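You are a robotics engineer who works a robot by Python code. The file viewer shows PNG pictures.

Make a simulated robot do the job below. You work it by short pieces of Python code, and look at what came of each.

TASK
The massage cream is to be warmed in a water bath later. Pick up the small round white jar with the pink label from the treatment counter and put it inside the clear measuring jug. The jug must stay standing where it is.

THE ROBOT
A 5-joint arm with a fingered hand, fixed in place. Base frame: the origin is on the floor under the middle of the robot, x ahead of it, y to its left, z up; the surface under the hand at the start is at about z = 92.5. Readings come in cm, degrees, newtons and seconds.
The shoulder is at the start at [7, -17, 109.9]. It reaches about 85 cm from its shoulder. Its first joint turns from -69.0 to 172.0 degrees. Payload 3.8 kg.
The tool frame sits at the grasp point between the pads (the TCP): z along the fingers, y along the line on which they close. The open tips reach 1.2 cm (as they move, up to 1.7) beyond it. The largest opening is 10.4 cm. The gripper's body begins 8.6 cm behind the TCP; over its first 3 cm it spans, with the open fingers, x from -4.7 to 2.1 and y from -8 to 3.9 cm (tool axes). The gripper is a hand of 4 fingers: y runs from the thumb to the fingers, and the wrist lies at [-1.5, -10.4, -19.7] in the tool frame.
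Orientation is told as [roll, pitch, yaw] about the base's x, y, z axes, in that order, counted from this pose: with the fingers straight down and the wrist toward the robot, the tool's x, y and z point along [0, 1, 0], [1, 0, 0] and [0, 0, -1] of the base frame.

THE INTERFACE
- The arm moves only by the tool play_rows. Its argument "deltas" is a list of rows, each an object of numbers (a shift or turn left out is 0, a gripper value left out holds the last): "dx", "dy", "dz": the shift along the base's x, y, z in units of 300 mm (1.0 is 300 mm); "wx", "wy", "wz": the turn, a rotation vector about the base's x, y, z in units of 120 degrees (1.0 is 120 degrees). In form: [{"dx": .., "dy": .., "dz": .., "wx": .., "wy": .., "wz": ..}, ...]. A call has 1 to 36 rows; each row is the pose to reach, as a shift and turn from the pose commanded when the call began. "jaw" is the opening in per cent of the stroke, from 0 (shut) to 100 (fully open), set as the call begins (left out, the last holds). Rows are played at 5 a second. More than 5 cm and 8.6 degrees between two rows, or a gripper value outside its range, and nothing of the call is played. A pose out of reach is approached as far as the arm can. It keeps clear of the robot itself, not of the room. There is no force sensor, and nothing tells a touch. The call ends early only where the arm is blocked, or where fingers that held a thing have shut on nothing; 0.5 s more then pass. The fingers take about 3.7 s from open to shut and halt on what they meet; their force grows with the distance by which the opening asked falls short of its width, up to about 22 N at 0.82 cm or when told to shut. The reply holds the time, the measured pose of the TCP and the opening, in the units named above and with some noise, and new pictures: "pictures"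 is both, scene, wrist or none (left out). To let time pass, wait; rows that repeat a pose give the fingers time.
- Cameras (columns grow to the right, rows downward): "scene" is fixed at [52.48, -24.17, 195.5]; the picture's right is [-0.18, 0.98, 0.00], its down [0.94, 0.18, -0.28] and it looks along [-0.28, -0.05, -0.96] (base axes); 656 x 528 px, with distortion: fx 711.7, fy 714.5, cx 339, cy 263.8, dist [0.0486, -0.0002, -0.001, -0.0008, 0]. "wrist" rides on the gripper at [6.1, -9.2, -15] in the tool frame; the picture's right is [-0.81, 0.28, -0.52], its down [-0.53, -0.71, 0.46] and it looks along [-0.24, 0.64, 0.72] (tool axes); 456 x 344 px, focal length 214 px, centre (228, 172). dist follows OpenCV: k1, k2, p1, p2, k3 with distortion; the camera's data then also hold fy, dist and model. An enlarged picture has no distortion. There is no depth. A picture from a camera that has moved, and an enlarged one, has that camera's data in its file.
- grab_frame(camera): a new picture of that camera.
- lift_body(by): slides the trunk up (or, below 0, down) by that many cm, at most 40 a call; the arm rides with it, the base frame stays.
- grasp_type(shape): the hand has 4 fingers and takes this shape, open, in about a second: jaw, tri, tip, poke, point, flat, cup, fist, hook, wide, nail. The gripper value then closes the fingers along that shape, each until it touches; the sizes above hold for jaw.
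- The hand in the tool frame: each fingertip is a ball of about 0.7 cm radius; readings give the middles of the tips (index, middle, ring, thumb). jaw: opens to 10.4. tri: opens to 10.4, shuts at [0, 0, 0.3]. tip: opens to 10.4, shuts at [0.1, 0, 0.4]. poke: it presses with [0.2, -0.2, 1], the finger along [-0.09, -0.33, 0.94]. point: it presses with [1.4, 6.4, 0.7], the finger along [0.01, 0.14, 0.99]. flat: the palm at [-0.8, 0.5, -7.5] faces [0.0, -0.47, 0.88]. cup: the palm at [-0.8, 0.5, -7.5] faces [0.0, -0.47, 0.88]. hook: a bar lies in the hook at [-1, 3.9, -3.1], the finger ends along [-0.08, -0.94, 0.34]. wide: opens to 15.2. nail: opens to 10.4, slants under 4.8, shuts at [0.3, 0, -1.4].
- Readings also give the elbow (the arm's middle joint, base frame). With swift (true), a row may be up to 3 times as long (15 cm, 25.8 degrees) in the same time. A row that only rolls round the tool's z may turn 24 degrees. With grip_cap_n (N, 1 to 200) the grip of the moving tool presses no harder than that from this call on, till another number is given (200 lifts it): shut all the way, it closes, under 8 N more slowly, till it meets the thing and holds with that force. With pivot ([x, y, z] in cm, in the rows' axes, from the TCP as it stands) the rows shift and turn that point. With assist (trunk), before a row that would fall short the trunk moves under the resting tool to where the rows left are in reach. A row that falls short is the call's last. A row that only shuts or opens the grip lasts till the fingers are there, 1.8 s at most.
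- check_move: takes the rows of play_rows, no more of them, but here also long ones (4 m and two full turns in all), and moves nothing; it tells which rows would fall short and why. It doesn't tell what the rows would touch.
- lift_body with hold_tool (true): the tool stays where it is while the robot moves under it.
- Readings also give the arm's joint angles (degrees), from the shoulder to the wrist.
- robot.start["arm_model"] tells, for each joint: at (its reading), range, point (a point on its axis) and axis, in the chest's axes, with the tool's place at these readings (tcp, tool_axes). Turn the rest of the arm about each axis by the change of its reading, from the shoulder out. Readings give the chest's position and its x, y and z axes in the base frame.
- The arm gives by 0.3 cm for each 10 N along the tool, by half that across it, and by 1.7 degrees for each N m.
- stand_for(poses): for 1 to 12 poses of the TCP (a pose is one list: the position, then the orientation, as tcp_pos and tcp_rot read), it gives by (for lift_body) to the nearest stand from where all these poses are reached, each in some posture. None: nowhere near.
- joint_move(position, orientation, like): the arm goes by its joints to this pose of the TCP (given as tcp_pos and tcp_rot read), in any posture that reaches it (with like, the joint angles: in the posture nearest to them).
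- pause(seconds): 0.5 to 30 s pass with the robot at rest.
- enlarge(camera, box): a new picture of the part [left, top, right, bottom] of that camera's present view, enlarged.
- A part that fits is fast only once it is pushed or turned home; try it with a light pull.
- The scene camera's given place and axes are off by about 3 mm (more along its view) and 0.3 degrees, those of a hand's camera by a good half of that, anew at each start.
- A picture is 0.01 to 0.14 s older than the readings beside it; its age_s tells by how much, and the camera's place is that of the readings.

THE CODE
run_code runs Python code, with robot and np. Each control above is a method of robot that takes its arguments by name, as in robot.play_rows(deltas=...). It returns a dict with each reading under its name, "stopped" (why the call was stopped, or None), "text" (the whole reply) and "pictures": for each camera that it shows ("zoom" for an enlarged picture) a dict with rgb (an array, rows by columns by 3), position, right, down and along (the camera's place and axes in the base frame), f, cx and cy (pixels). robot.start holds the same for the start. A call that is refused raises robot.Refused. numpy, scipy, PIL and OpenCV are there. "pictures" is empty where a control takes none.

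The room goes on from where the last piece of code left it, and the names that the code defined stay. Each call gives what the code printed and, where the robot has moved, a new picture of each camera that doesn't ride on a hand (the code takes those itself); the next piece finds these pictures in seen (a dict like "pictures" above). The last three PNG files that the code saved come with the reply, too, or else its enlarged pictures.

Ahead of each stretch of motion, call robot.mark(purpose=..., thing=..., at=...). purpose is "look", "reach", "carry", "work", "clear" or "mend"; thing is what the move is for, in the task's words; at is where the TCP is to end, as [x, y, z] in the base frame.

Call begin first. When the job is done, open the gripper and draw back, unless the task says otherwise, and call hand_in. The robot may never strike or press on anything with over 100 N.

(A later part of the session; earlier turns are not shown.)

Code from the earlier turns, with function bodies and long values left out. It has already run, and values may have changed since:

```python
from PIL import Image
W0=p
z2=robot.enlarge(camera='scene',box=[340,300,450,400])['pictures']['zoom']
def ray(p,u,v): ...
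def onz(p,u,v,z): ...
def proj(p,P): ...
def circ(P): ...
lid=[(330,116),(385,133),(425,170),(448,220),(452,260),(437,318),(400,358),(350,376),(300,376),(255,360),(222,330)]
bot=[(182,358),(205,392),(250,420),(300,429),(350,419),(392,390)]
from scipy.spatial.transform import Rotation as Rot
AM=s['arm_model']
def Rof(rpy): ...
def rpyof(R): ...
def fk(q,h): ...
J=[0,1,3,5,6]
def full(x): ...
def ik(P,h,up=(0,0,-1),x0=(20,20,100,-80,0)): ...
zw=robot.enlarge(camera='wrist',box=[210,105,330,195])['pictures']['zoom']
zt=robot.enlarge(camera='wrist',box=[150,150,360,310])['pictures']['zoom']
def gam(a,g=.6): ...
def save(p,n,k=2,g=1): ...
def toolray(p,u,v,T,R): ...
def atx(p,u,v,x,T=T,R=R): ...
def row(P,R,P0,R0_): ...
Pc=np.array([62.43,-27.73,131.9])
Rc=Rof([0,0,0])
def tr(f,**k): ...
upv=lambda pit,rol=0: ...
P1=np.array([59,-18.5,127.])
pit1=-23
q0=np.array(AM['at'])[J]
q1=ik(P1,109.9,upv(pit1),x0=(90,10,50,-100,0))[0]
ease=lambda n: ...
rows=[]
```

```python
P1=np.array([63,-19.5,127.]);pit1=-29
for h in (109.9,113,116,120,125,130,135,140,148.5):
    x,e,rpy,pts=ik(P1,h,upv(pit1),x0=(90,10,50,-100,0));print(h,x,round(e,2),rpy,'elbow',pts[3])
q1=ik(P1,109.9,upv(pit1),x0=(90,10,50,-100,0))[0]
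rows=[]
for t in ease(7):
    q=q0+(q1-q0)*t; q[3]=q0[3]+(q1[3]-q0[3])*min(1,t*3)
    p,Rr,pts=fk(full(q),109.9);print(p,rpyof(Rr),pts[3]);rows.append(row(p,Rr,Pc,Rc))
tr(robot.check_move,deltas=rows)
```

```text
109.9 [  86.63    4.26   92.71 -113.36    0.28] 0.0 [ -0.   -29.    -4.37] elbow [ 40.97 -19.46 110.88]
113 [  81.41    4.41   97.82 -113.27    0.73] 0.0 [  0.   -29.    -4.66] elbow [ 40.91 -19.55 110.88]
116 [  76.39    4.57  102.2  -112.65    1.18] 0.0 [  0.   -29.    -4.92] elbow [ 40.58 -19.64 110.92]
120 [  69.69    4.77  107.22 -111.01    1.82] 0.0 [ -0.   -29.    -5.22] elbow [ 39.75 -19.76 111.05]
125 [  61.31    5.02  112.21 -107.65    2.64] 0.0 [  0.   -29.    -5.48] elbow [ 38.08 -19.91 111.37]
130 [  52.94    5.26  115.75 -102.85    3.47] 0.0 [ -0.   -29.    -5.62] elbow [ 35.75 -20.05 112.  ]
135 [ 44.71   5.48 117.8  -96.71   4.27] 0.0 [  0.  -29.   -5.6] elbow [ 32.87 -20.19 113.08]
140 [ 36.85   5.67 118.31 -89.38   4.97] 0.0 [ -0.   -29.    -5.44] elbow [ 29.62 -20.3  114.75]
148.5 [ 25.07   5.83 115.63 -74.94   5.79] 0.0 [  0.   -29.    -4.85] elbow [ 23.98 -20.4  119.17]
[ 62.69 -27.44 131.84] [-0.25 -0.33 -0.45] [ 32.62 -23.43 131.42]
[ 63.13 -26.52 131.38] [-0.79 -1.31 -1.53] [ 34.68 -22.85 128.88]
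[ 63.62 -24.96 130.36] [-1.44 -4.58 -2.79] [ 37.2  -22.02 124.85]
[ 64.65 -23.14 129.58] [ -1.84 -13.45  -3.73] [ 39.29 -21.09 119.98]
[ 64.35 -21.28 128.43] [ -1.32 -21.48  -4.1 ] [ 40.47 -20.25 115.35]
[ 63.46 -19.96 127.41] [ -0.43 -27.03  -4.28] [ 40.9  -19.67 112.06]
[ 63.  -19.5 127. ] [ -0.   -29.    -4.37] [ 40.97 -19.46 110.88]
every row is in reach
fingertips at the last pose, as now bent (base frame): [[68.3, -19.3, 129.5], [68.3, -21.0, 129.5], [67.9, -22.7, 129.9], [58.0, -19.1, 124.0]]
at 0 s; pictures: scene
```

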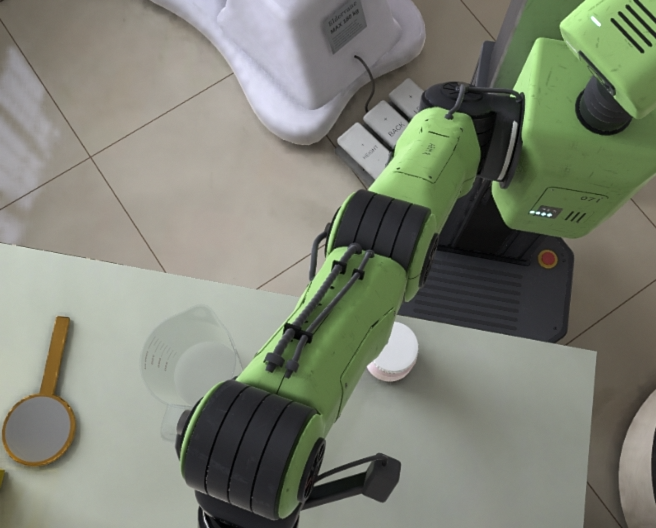

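```python
rows=[]
for t in ease(8):
    q=q0+(q1-q0)*t; q[3]=q0[3]+(q1[3]-q0[3])*(1-(1-t)**3)
    p,Rr,pts=fk(full(q),109.9);rows.append(row(p,Rr,Pc,Rc))
robot.mark(purpose='reach',thing='small round white jar with the pink label',at=[35,-20,99])
r=robot.play_rows(deltas=rows);print(r['text'])
if not r['stopped']:
    r=robot.lift_body(by=38.5,hold_tool=True);print(r['text'])
```

```text
time: 2.1
tcp_pos: [62.97, -19.63, 126.98]
tcp_rot: [0.1, -28.9, -4.6]
grip_width: 10.37
shape: jaw
fingertips: [[0.59, 5.78, 0.26], [-1.15, 5.91, 0.4], [-2.85, 5.85, 0.0], [0.01, -5.88, 0.18]]
joint angles: [86.6, 4.3, 0.0, 92.9, 0.0, -113.6, 0.5]
elbow: [41.04, -19.47, 110.69]
joints allow a turn about the tool's z of: [0.0, 0.0]
trunk travel left (down, up): [-55.1, 38.9]
chest position: [0.09, -0.02, 109.87]
chest axes: [[1.0, 0.0, -0.0001], [0.0, 1.0, 0.0001], [0.0001, -0.0001, 1.0]]
time: 3.9
tcp_pos: [62.99, -19.57, 126.96]
tcp_rot: [0.1, -29.0, -4.7]
grip_width: 10.37
shape: jaw
fingertips: [[0.59, 5.78, 0.26], [-1.15, 5.91, 0.4], [-2.85, 5.85, 0.0], [0.01, -5.88, 0.18]]
joint angles: [85.8, 4.3, 0.0, 93.6, 0.0, -113.4, 0.5]
elbow: [40.9, -19.3, 110.83]
out of reach, approached as far as the arm can: row 1
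trunk travel left (down, up): [-55.6, 38.4]
chest position: [0.03, 0.08, 110.49]
chest axes: [[1.0, 0.0, -0.0001], [0.0, 1.0, 0.0001], [0.0001, -0.0001, 1.0]]
at 4 s; pictures: scene
```

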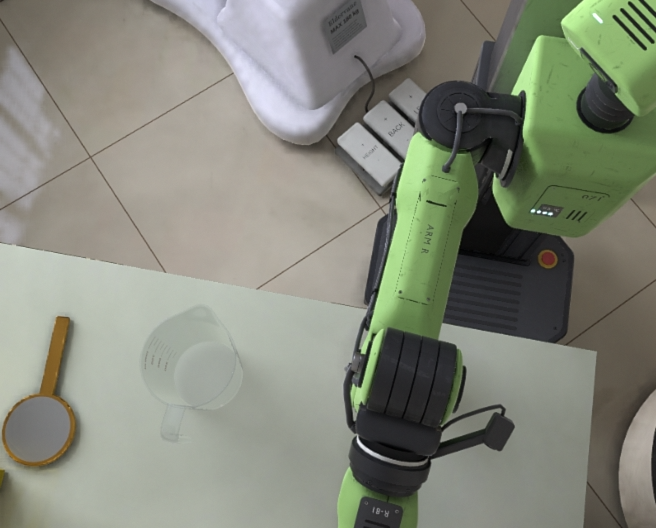

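```python
W1=robot.grab_frame(camera='wrist')['pictures']['wrist'];save(W1,'w1.png',2)
print(proj(W1,np.array([[81,-20,130],[81,-20,150],[81,-30,150],[81,-40,160],[70,-20,140.]]))*2)
ims=[robot.enlarge(camera='scene',box=[130,298,260,418])['pictures']['zoom'] for i in range(4)]
ZJ=dict(ims[0]);av=np.mean([i['rgb'] for i in ims],0);ZJ['rgb']=av.astype(np.uint8)
g=av.mean(2);g=np.clip((g-145)*5,0,255).astype(np.uint8)
Image.fromarray(g).resize((1312,1054),Image.BICUBIC).save('zj.png')
```

```text
[[462.91 260.03]
 [649.54   4.  ]
 [744.25 109.99]
 [943.28  74.19]
 [606.6  152.18]]
at 4 s; pictures: w1.png, zj.png
```

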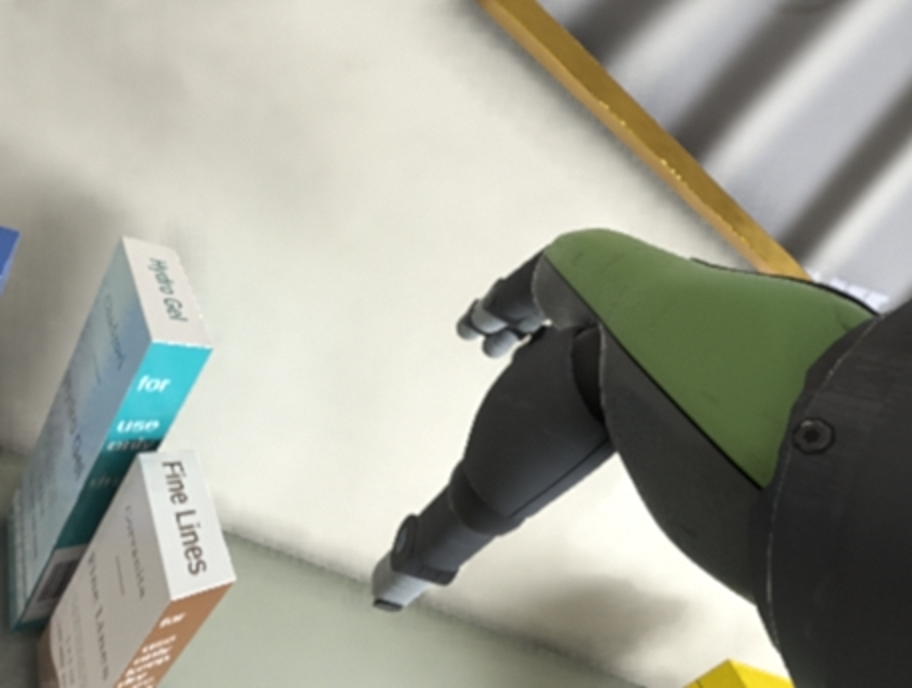

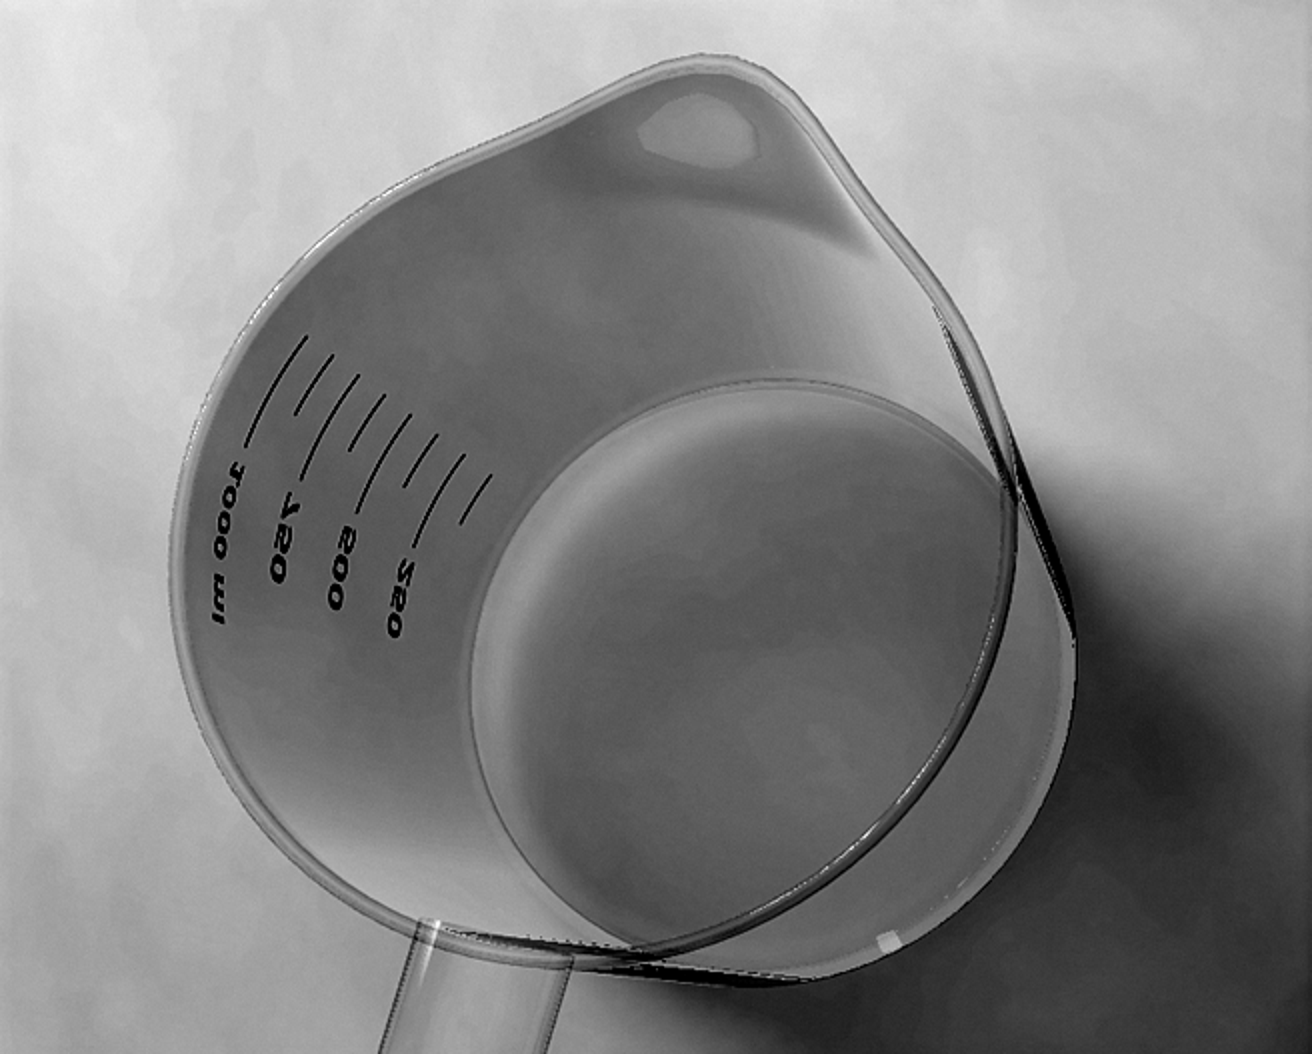

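```python
r=robot.lift_body(by=38.2);print(r['text'])
r=robot.grasp_type(shape='tip');print(r['text'])
H=r['chest position'][2]
zw2=robot.enlarge(camera='wrist',box=[170,100,370,250])['pictures']['zoom'];save(zw2,'zw2.png',2,.6)
Pn=np.array(r['tcp_pos']);x=np.array(r['joint angles'])[J];print(fk(full(x),H)[0],Pn)
P2=np.array([35.3,-20,105.5])
for t in ease(22):
    P=Pn+(P2-Pn)*t;pit=-29+26*t**2.5
    x,e,rpy,pts=ik(P,H,upv(pit),x0=x);print(P,x,round(e,2),rpy)
```

```text
time: 9.2
tcp_pos: [63.1, -19.64, 165.07]
tcp_rot: [0.1, -29.0, -4.7]
grip_width: 10.37
shape: jaw
fingertips: [[0.59, 5.78, 0.26], [-1.15, 5.91, 0.4], [-2.85, 5.85, 0.0], [0.01, -5.88, 0.18]]
joint angles: [85.9, 4.3, 0.0, 93.4, 0.0, -113.3, 0.5]
elbow: [40.91, -19.37, 148.78]
trunk travel left (down, up): [-93.8, 0.2]
chest position: [0.01, -0.03, 148.56]
chest axes: [[1.0, 0.0, -0.0002], [0.0, 1.0, 0.0002], [0.0002, -0.0002, 1.0]]
time: 10.1
tcp_pos: [63.0, -19.63, 165.14]
tcp_rot: [0.1, -29.0, -4.7]
grip_width: 9.76
shape: tip
fingertips: [[-0.08, 5.82, 0.14], [-0.9, -0.33, -4.17], [-2.48, -0.7, -5.11], [0.01, -5.88, 0.18]]
joint angles: [86.0, 4.3, 0.0, 93.3, 0.0, -113.3, 0.5]
elbow: [40.91, -19.37, 148.78]
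trunk travel left (down, up): [-93.8, 0.2]
chest position: [-0.02, -0.02, 148.57]
chest axes: [[1.0, 0.0, 0.0], [0.0, 1.0, 0.0001], [0.0, -0.0001, 1.0]]
[ 63.03 -19.52 165.31] [ 63.   -19.63 165.14]
[ 62.86 -19.63 164.84] [  85.19    4.45   94.45 -113.67    0.42] 0.0 [ -0.   -29.    -4.61]
[ 62.44 -19.64 163.93] [  83.6     4.54   96.87 -114.5     0.56] 0.0 [ -0.   -29.    -4.74]
[ 61.75 -19.65 162.45] [  80.82    4.69  100.44 -115.      0.81] 0.28 [ -0.01 -29.31  -4.95]
[ 60.8  -19.66 160.41] [  76.82    4.91  105.06 -115.      1.19] 0.79 [ -0.04 -29.94  -5.23]
[ 59.62 -19.68 157.86] [  71.74    5.2   110.74 -115.      1.73] 1.24 [ -0.05 -30.58  -5.58]
[ 58.22 -19.69 154.85] [  65.75    5.58  117.14 -115.      2.44] 1.53 [ -0.04 -31.02  -5.99]
[ 56.64 -19.71 151.44] [  59.05    6.05  123.83 -115.      3.34] 1.59 [ -0.02 -31.07  -6.43]
[ 54.9  -19.74 147.71] [  51.89    6.6   130.38 -115.      4.41] 1.42 [ -0.   -30.54  -6.89]
[ 53.05 -19.76 143.72] [  44.52    7.21  136.42 -115.      5.63] 1.19 [  0.01 -29.28  -7.35]
[ 51.12 -19.79 139.56] [  37.18    7.86  141.65 -115.      6.97] 0.73 [  0.02 -27.27  -7.82]
[ 49.15 -19.81 135.32] [  31.2     8.35  144.   -115.      8.14] 0.74 [ -0.06 -23.74  -8.33]
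[ 47.18 -19.84 131.08] [  22.79    8.91  144.   -109.33    9.54] 1.86 [ -0.14 -21.1   -8.51]
[ 45.25 -19.87 126.92] [  13.57    9.58  144.   -102.43   11.12] 2.39 [ -0.14 -18.86  -8.53]
[ 43.4  -19.89 122.93] [  4.28  10.35 144.   -95.19  12.71] 2.25 [ -0.1  -16.87  -8.34]
[ 41.66 -19.92 119.2 ] [ -4.11  11.12 144.   -88.83  14.12] 1.59 [ -0.05 -14.85  -8.02]
[ 40.08 -19.94 115.79] [-10.94  11.72 144.   -84.24  15.19] 0.72 [ -0.01 -12.62  -7.73]
[ 38.68 -19.95 112.78] [-15.99  12.02 143.57 -81.13  15.84] 0.0 [  0.   -10.23  -7.56]
[ 37.5  -19.97 110.23] [-19.07  11.79 141.15 -77.97  15.91] 0.0 [ 0.   -7.86 -7.53]
[ 36.55 -19.98 108.19] [-21.1   11.48 138.99 -75.78  15.87] 0.0 [-0.   -5.84 -7.6 ]
[ 35.86 -19.99 106.71] [-22.34  11.2  137.29 -74.37  15.82] 0.0 [ 0.   -4.3  -7.72]
[ 35.44 -20.   105.8 ] [-23.    11.01 136.21 -73.59  15.78] 0.0 [-0.   -3.33 -7.82]
[ 35.3 -20.  105.5] [-23.21  10.94 135.84 -73.34  15.77] 0.0 [ 0.   -3.   -7.86]
at 11 s; pictures: scene, zw2.png
```

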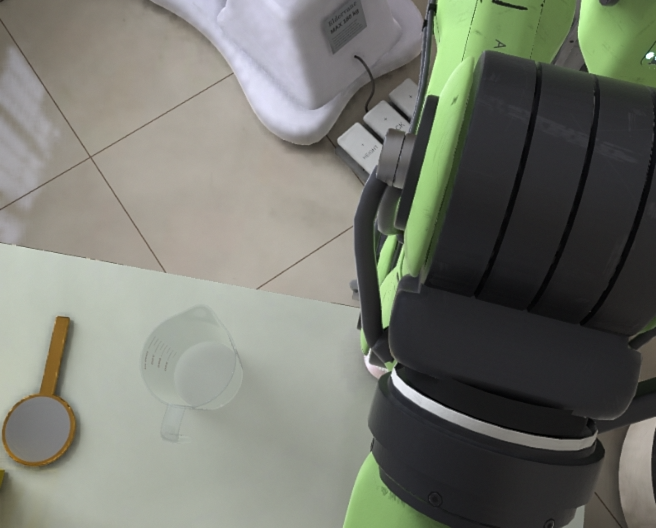

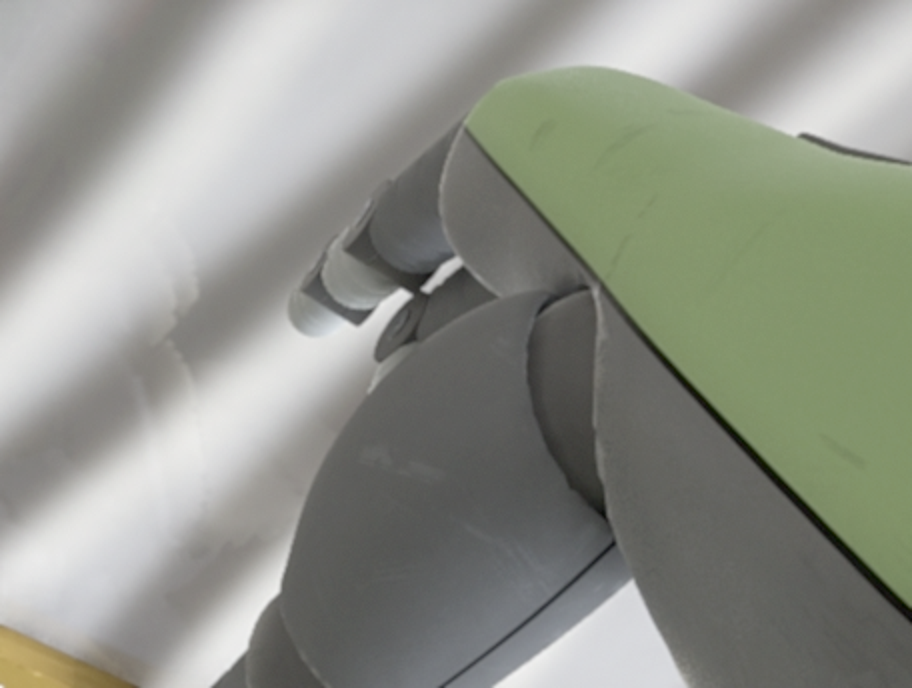

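```python
Pc=np.array([63.02,-19.6,165.12]);Rc=Rof([0.1,-29,-4.7])
qa=np.array(r['joint angles'])[J];P2=np.array([35.2,-20,105.]);qb=ik(P2,H,upv(-3),x0=(-20,10,130,-70,15))[0]
def prof(n,a=.25):
    t=(np.arange(n)+.5)/n;v=np.minimum(1,np.minimum(t,1-t)/a);v=np.sin(v*np.pi/2);return np.cumsum(v)/v.sum()
rows=[];last=Pc
for t in prof(22):
    q=qa+(qb-qa)*t;q[2]+=20*np.sin(np.pi*t);q[3]-=8*np.sin(np.pi*t)
    p,Rr,pts=fk(full(q),H);rows.append(row(p,Rr,Pc,Rc));print(q,p,rpyof(Rr),round(np.linalg.norm(p-last),1));last=p
tr(robot.check_move,deltas=rows)
```

```text
[  85.13    4.35   94.13 -113.17    0.62] [ 63.08 -19.54 164.82] [  0.22 -29.11  -4.69] 0.3
[  82.61    4.5    96.53 -112.8     0.97] [ 63.16 -19.61 163.41] [  0.34 -29.37  -5.02] 1.4
[  78.62    4.74  100.31 -112.21    1.52] [ 63.17 -19.7  161.17] [  0.52 -29.77  -5.51] 2.2
[  73.5     5.05  105.07 -111.41    2.22] [ 62.96 -19.79 158.31] [  0.7  -30.24  -6.06] 2.9
[  67.66    5.4   110.31 -110.42    3.03] [ 62.48 -19.86 155.07] [  0.86 -30.67  -6.59] 3.3
[  61.58    5.76  115.48 -109.27    3.86] [ 61.72 -19.9  151.72] [  0.97 -30.94  -7.03] 3.4
[  55.49    6.13  120.26 -107.97    4.7 ] [ 60.76 -19.91 148.4 ] [  1.03 -30.98  -7.36] 3.5
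[  49.41    6.49  124.57 -106.48    5.54] [ 59.64 -19.9  145.12] [  1.05 -30.75  -7.58] 3.5
[  43.32    6.86  128.36 -104.78    6.38] [ 58.39 -19.87 141.86] [  1.03 -30.2   -7.72] 3.5
[  37.24    7.22  131.57 -102.86    7.22] [ 57.03 -19.84 138.62] [  0.98 -29.31  -7.78] 3.5
[  31.15    7.59  134.19 -100.69    8.06] [ 55.6  -19.8  135.39] [  0.91 -28.06  -7.79] 3.5
[ 25.07   7.95 136.21 -98.28   8.89] [ 54.09 -19.77 132.13] [  0.83 -26.45  -7.76] 3.6
[ 18.98   8.32 137.63 -95.64   9.73] [ 52.49 -19.74 128.82] [  0.74 -24.47  -7.71] 3.7
[ 12.9    8.68 138.48 -92.76  10.57] [ 50.77 -19.73 125.46] [  0.64 -22.15  -7.66] 3.8
[  6.81   9.04 138.8  -89.68  11.41] [ 48.89 -19.74 122.03] [  0.54 -19.51  -7.62] 3.9
[  0.73   9.41 138.66 -86.41  12.25] [ 46.79 -19.76 118.55] [  0.43 -16.58  -7.59] 4.1
[ -5.36   9.77 138.13 -82.98  13.09] [ 44.42 -19.81 115.04] [  0.32 -13.42  -7.58] 4.2
[-11.19  10.12 137.34 -79.58  13.89] [ 41.84 -19.86 111.71] [  0.21 -10.21  -7.59] 4.2
[-16.31  10.43 136.47 -76.53  14.59] [ 39.31 -19.92 108.86] [ 0.12 -7.3  -7.62] 3.8
[-20.3   10.67 135.74 -74.13  15.14] [ 37.16 -19.96 106.73] [ 0.05 -4.99 -7.65] 3.0
[-22.83  10.82 135.26 -72.61  15.49] [ 35.71 -19.99 105.43] [ 0.01 -3.51 -7.67] 1.9
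[-23.69  10.87 135.09 -72.08  15.61] [ 35.2 -20.  105. ] [ 0.   -3.   -7.68] 0.7
every row is in reach
fingertips at the last pose, as now bent (base frame): [[41.0, -20.7, 105.1], [34.4, -20.8, 109.7], [33.9, -22.3, 110.5], [29.3, -19.2, 104.5]]
at 13 s; pictures: scene
```

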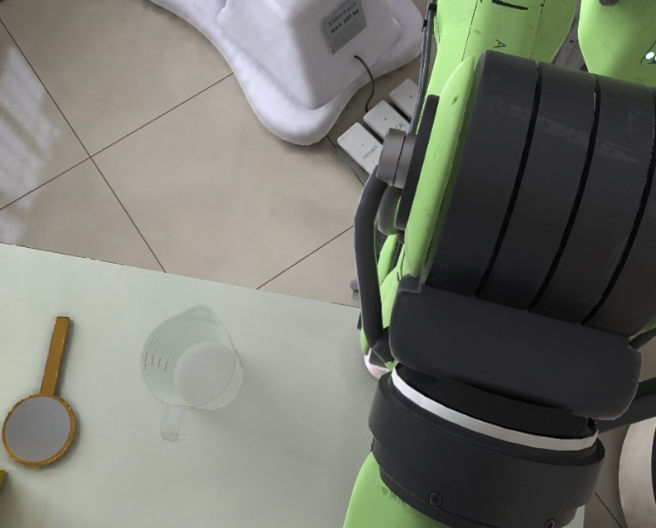

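```python
r=robot.play_rows(deltas=rows,pictures='wrist');print(r['text'])
Pc,Rc=p,Rr
W2=r['pictures']['wrist'];save(W2,'w2.png',3)
print(proj(W2,np.array([[35,-20,100],[35,-20,92.5],[42.35,-45.15,107],[42.35,-45.15,92.5]])))
```

```text
time: 19.5
tcp_pos: [35.2, -20.05, 104.92]
tcp_rot: [0.0, -3.2, -7.5]
grip_width: 9.76
shape: tip
fingertips: [[-0.08, 5.82, 0.14], [-0.9, -0.39, -4.7], [-2.56, -0.72, -5.5], [-0.01, -5.96, 0.18]]
joint angles: [-23.9, 10.8, 0.0, 135.3, 0.0, -71.8, 15.5]
elbow: [-3.63, -23.38, 116.72]
joints allow a turn about the tool's z of: [0.0, 0.0]
trunk travel left (down, up): [-93.8, 0.2]
chest position: [-0.02, -0.02, 148.57]
chest axes: [[1.0, 0.0, 0.0], [0.0, 1.0, 0.0001], [0.0, -0.0001, 1.0]]
[[199.32 232.75]
 [172.85 250.81]
 [392.99 230.48]
 [309.97 254.48]]
at 20 s; pictures: scene, w2.png
```

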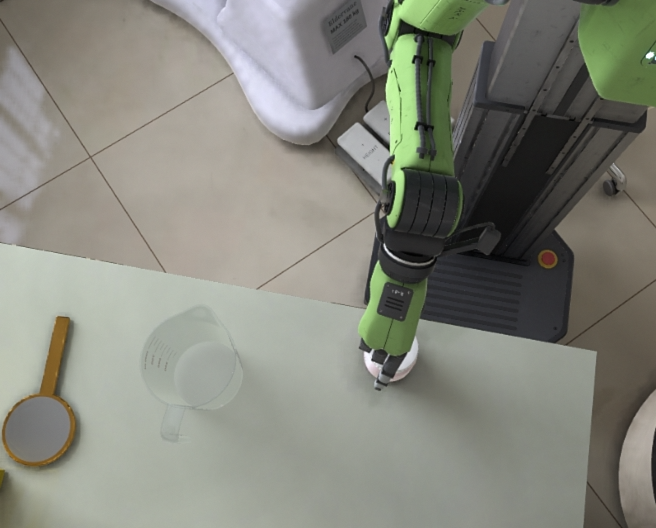

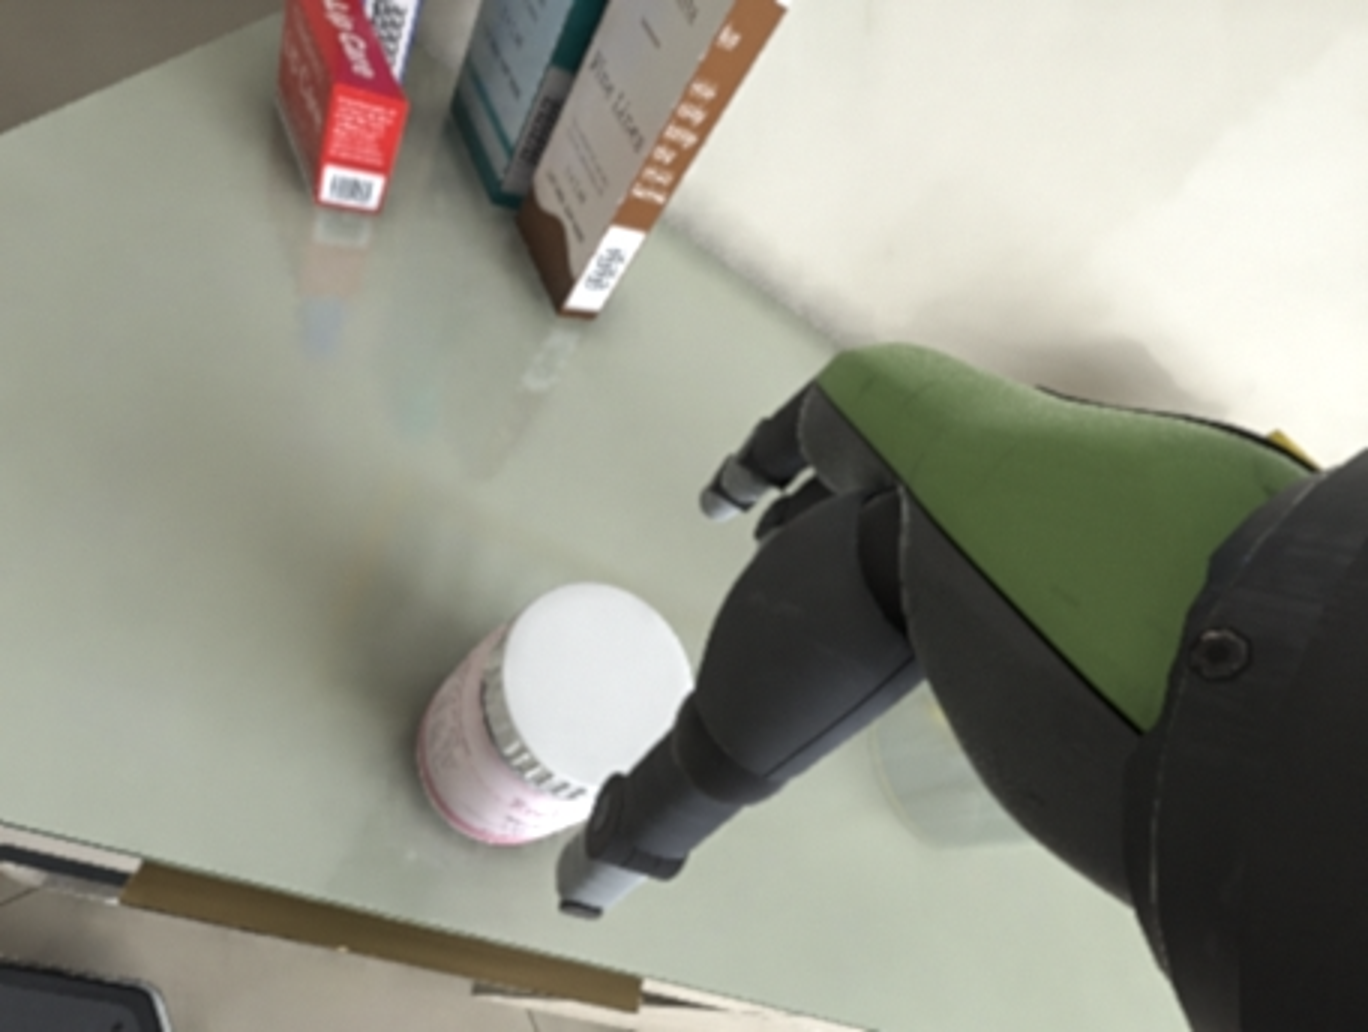

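```python
A=robot.enlarge(camera='wrist',box=[125,188,255,288])['pictures']['zoom'];save(A,'a.png',3)
B=robot.enlarge(camera='scene',box=[335,305,445,400])['pictures']['zoom'];save(B,'b.png',2,.7)
C=robot.enlarge(camera='wrist',box=[270,215,370,295])['pictures']['zoom'];save(C,'c.png',2)
T=np.array(r['tcp_pos']);R=Rof(r['tcp_rot']);tips=T+np.array(r['fingertips'])@R.T
print(proj(B,tips)*2,proj(W2,tips)*3)
```

```text
[[559.08 894.14]
 [683.94 258.05]
 [553.53 165.62]
 [854.46 -52.77]] [[724.67 500.82]
 [808.04 609.18]
 [885.85 645.35]
 [599.18 864.16]]
at 23 s; pictures: a.png, b.png, c.png
```

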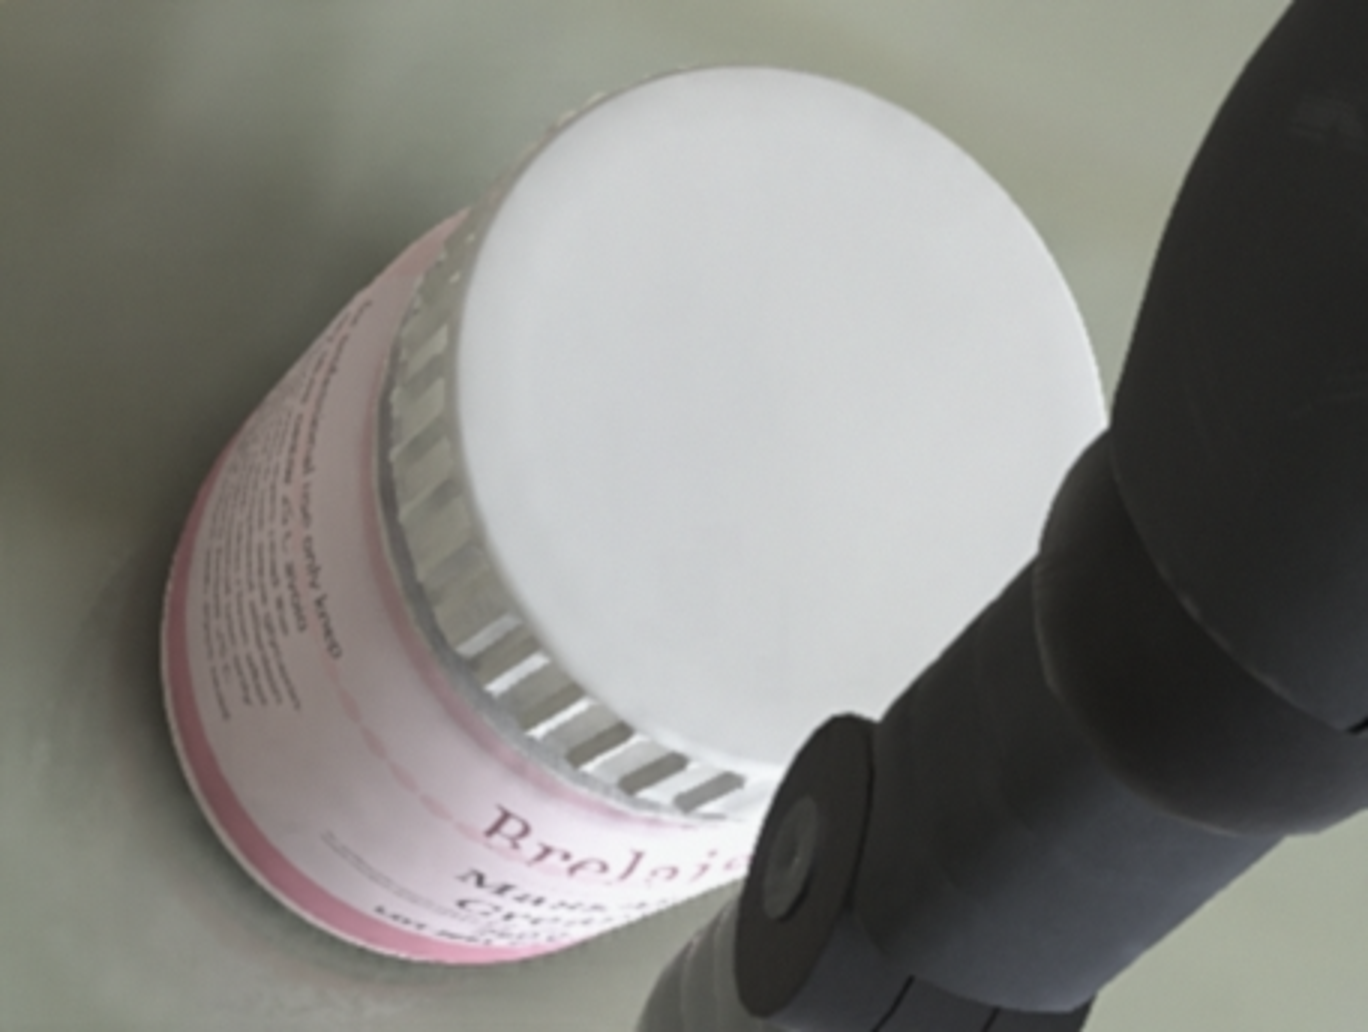

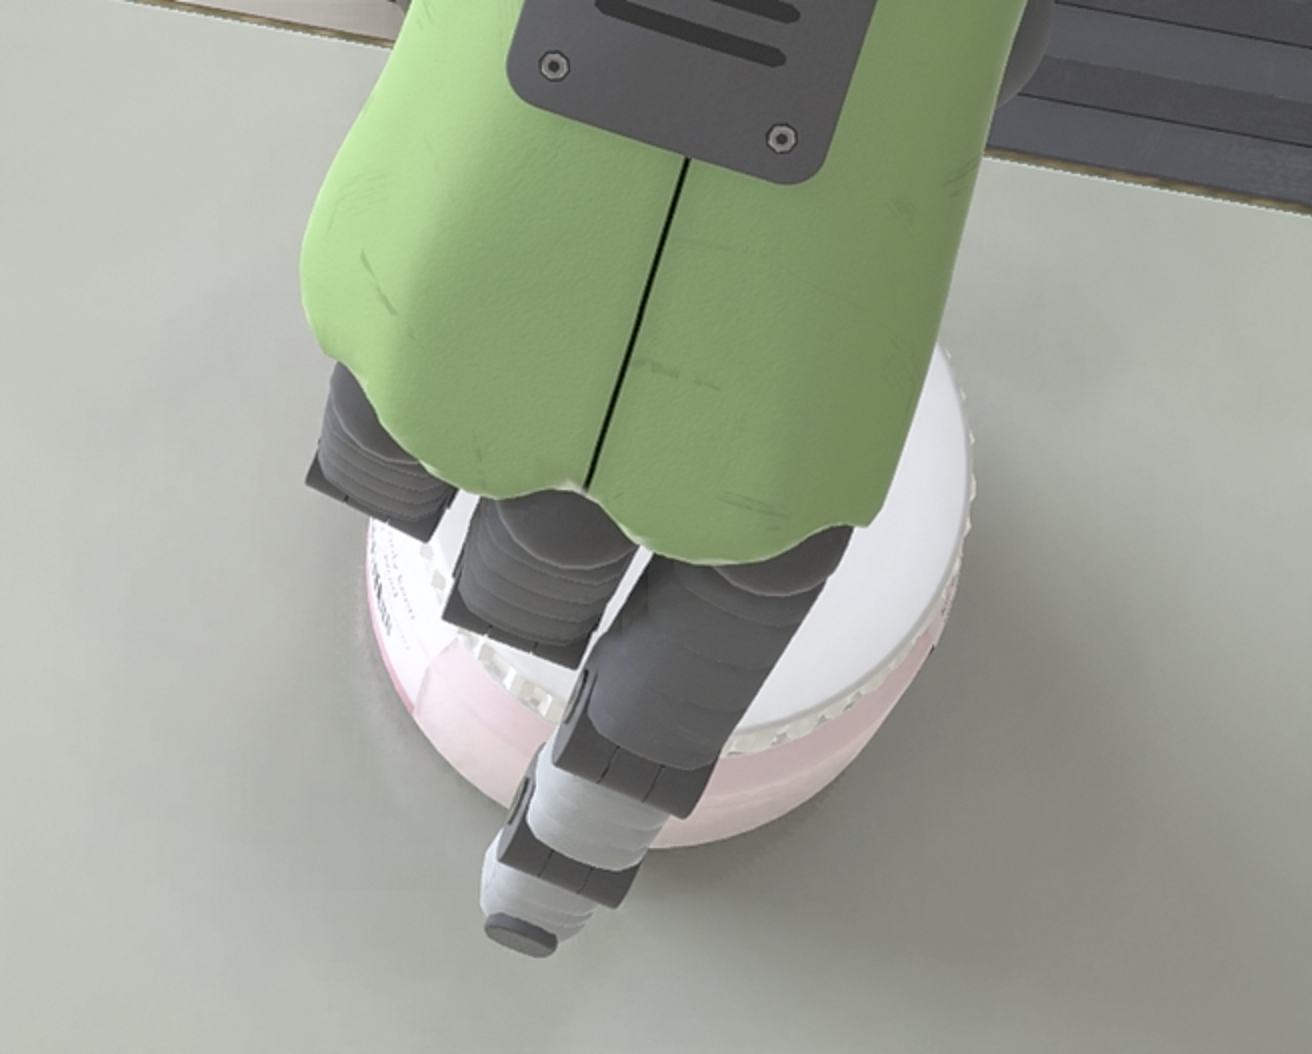

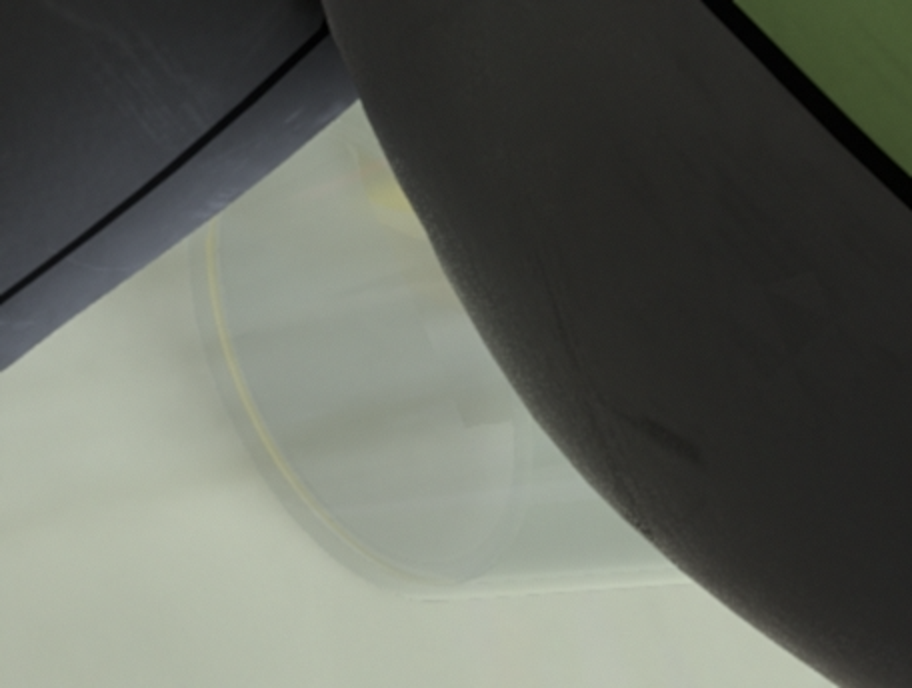

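```python
def fit(p,pts,k,z): 
    c,rr,e=circ([onz(p,(u+.5)/k-.5,(v+.5)/k-.5,z) for u,v in pts]);return c,float(rr),float(np.abs(e).max())
lidA=[(735,67),(850,87),(960,148),(1050,252),(1103,390),(640,85),(545,143),(480,235),(456,370),(478,520),(540,640),(630,725),(720,762)]
botA=[(162,640),(172,715),(215,815),(280,898),(370,950),(450,965)]
lidlow=[(392,420),(410,540),(460,655),(530,735),(585,772),(680,808)]
for z in (99.5,100,100.3,100.6,101): print(z,fit(A,lidA,3,z),fit(z2,lid,1,z))
for z in (98.5,99,99.5): print('lidlow',z,fit(A,lidlow,3,z))
for z in (92.3,92.6,92.9,93.2): print(z,fit(A,botA,3,z),fit(z2,bot,1,z))
jbo=[(1077,670),(1062,770),(1020,850),(950,920),(870,965),(780,985),(775,368),(640,402),(520,500),(460,660),(485,810)]
jbi=[(775,380),(680,396),(580,448),(500,550),(470,680),(495,810),(560,900),(880,398),(970,450),(1062,680),(1000,845)]
jbC=[(190,270),(200,345),(235,440),(290,520),(345,572),(400,596)]
for z in (92.3,92.5,92.8): print('jug',z,fit(ZJ,jbo,2,z),fit(ZJ,jbi,2,z+.3),fit(C,jbC,2,z))
rimo=[(169,570),(185,450),(235,335),(310,245),(190,710),(260,840),(370,925),(520,966),(700,948),(830,880),(940,770),(1005,630),(1018,530),(1005,420)]
rimi=[(186,570),(200,455),(248,343),(320,257),(206,705),(272,828),(378,910),(690,932),(820,866),(925,758),(988,625),(1000,530)]
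for z in (106,106.5,107,107.5): print('rim',z,fit(ZJ,rimo,2,z),fit(ZJ,rimi,2,z))
def atz(p,u,v,z):
    o,d=toolray(p,u,v,T,R);return o+d*(z-o[2])/d[2]
for n,u,v,z in (('tip',538,888,.14),('DIP',572,850,-1.3),('PIP',640,750,-3.7),('iMCP',770,520,-7.7),('mPIP out',445,618,-3.7),('mPIP out',578,668,-3.7),('rPIP out',306,483,-4.3),('rPIP out',430,542,-4.3),('palm',325,355,-8.3),('palm',302,280,-8.5),('palm',330,170,-9),('palm',470,492,-8.3),('palm',720,565,-8.3),('palm',872,520,-8.3),('rprox',322,440,-6)):
    print(n,atz(B,(u+21)/2,(v+6)/2,z))
print('spout',onz(ZJ,355,28,107))
```

```text
99.5 (array([ 36.06, -20.31]), 3.69, 0.04) (array([ 34.8 , -19.88]), 3.39, 0.06)
100 (array([ 35.81, -20.11]), 3.6, 0.04) (array([ 34.9, -19.9]), 3.37, 0.06)
100.3 (array([ 35.66, -20.  ]), 3.55, 0.04) (array([ 34.95, -19.92]), 3.36, 0.06)
100.6 (array([ 35.51, -19.88]), 3.49, 0.04) (array([ 35.01, -19.93]), 3.35, 0.06)
101 (array([ 35.31, -19.73]), 3.41, 0.04) (array([ 35.08, -19.95]), 3.34, 0.06)
lidlow 98.5 (array([ 35.81, -20.08]), 3.63, 0.02)
lidlow 99 (array([ 35.58, -19.9 ]), 3.54, 0.02)
lidlow 99.5 (array([ 35.35, -19.72]), 3.45, 0.02)
92.3 (array([ 35.52, -19.83]), 3.92, 0.03) (array([ 35.03, -20.01]), 3.57, 0.03)
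92.6 (array([ 35.42, -19.75]), 3.87, 0.03) (array([ 35.08, -20.02]), 3.56, 0.03)
92.9 (array([ 35.32, -19.67]), 3.83, 0.03) (array([ 35.13, -20.04]), 3.55, 0.03)
93.2 (array([ 35.21, -19.59]), 3.79, 0.03) (array([ 35.18, -20.05]), 3.54, 0.03)
jug 92.3 (array([ 42.32, -45.26]), 5.06, 0.05) (array([ 42.35, -45.27]), 4.83, 0.06) (array([ 42.2 , -44.92]), 4.8, 0.03)
jug 92.5 (array([ 42.34, -45.22]), 5.05, 0.05) (array([ 42.37, -45.23]), 4.82, 0.06) (array([ 42.08, -44.69]), 4.76, 0.03)
jug 92.8 (array([ 42.37, -45.16]), 5.04, 0.05) (array([ 42.4 , -45.17]), 4.81, 0.06) (array([ 41.9 , -44.33]), 4.71, 0.03)
rim 106 (array([ 42.28, -45.39]), 6.06, 0.07) (array([ 42.29, -45.41]), 5.82, 0.07)
rim 106.5 (array([ 42.34, -45.27]), 6.03, 0.07) (array([ 42.35, -45.29]), 5.79, 0.07)
rim 107 (array([ 42.4 , -45.16]), 6.0, 0.07) (array([ 42.41, -45.17]), 5.75, 0.07)
rim 107.5 (array([ 42.45, -45.04]), 5.96, 0.07) (array([ 42.46, -45.05]), 5.72, 0.07)
tip [-0.08  5.82  0.14]
DIP [ 0.13  5.57 -1.3 ]
PIP [ 0.47  4.76 -3.7 ]
iMCP [ 0.96  2.85 -7.7 ]
mPIP out [-1.98  4.03 -3.7 ]
mPIP out [-0.44  4.11 -3.7 ]
rPIP out [-3.86  3.21 -4.3 ]
rPIP out [-2.38  3.41 -4.3 ]
palm [-3.98  2.77 -8.3 ]
palm [-4.45  2.12 -8.5 ]
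palm [-4.51  1.03 -9.  ]
palm [-2.11  3.69 -8.3 ]
palm [ 0.58  3.61 -8.3 ]
palm [ 1.95  2.66 -8.3 ]
rprox [-3.8  3.1 -6. ]
spout [ 35.3  -45.16 107.  ]
at 23 s; pictures: none, as the robot has not moved
```

```python
xq=qb.copy()
def plan(pts):
    # pts: list of (position, pitch[, roll]); yaw follows from the 5-joint arm
    x=xq.copy();rows=[];out=[]
    for a in pts:
        x,e,rpy,_=ik(np.array(a[0],float),H,upv(*a[1:]),x0=np.clip(x,[-65,-22,3,-114.9,-171],[169,146,143.9,114.9,171]))
        p,Rr,_=fk(full(x),H);rows.append(row(p,Rr,Pc,Rc));out.append((p,Rr,x.copy(),e,rpy))
    return rows,out
def go(pts,**k):
    global Pc,Rc,xq,r
    rows,out=plan(pts);assert max(o[3] for o in out)<.1
    r=robot.play_rows(deltas=rows,**k);print(r['text']);Pc,Rc,xq=out[-1][:3];return r
G=np.array([35.23,-19.75,100.5])
robot.mark(purpose='reach',thing='small round white jar with the pink label',at=G.tolist())
P0=Pc.copy()
pts=[]
for t in prof(5,.4):
    P=P0+(G-P0)*t;P[:2]=(P0+(G-P0)*min(1,t*1.8))[:2];pts.append((P,-3))
go(pts,jaw=88)
if not r['stopped'] and np.linalg.norm(np.array(r['tcp_pos'])-G)<.35:
    r=robot.play_rows(deltas=[{'dx':0}],jaw=0,grip_cap_n=16,pictures='wrist');print(r['text'])
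A2=robot.enlarge(camera='wrist',box=[130,140,330,300])['pictures']['zoom'];save(A2,'a.png',3,.8)
B2=robot.enlarge(camera='scene',box=[335,300,445,395])['pictures']['zoom'];save(B2,'b.png',2,.8)
```

```text
time: 25.2
tcp_pos: [35.29, -19.75, 100.46]
tcp_rot: [0.1, -3.2, -6.0]
grip_width: 9.26
shape: tip
fingertips: [[-0.01, 5.28, 0.39], [-0.9, -0.39, -4.7], [-2.56, -0.72, -5.5], [0.04, -5.41, 0.3]]
joint angles: [-25.4, 9.1, 0.0, 127.2, 0.0, -62.1, 13.0]
elbow: [-4.75, -22.53, 116.9]
joints allow a turn about the tool's z of: [0.0, 0.0]
trunk travel left (down, up): [-93.8, 0.2]
chest position: [-0.02, -0.02, 148.57]
chest axes: [[1.0, 0.0, 0.0], [0.0, 1.0, 0.0001], [0.0, -0.0001, 1.0]]
time: 27.3
tcp_pos: [35.24, -19.74, 100.44]
tcp_rot: [0.1, -3.1, -6.1]
grip_width: 7.0
shape: tip
fingertips: [[-0.01, 4.27, 0.67], [-0.89, -0.33, -5.47], [-2.53, -0.69, -6.33], [-0.04, -3.28, 0.36]]
joint angles: [-25.3, 9.1, 0.0, 127.2, 0.0, -62.3, 13.0]
elbow: [-4.95, -22.39, 116.53]
joints allow a turn about the tool's z of: [0.0, 0.0]
trunk travel left (down, up): [-93.8, 0.2]
chest position: [-0.03, -0.01, 148.56]
chest axes: [[1.0, 0.0, 0.0001], [0.0, 1.0, 0.0001], [-0.0001, -0.0001, 1.0]]
at 27 s; pictures: scene, a.png, b.png
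```

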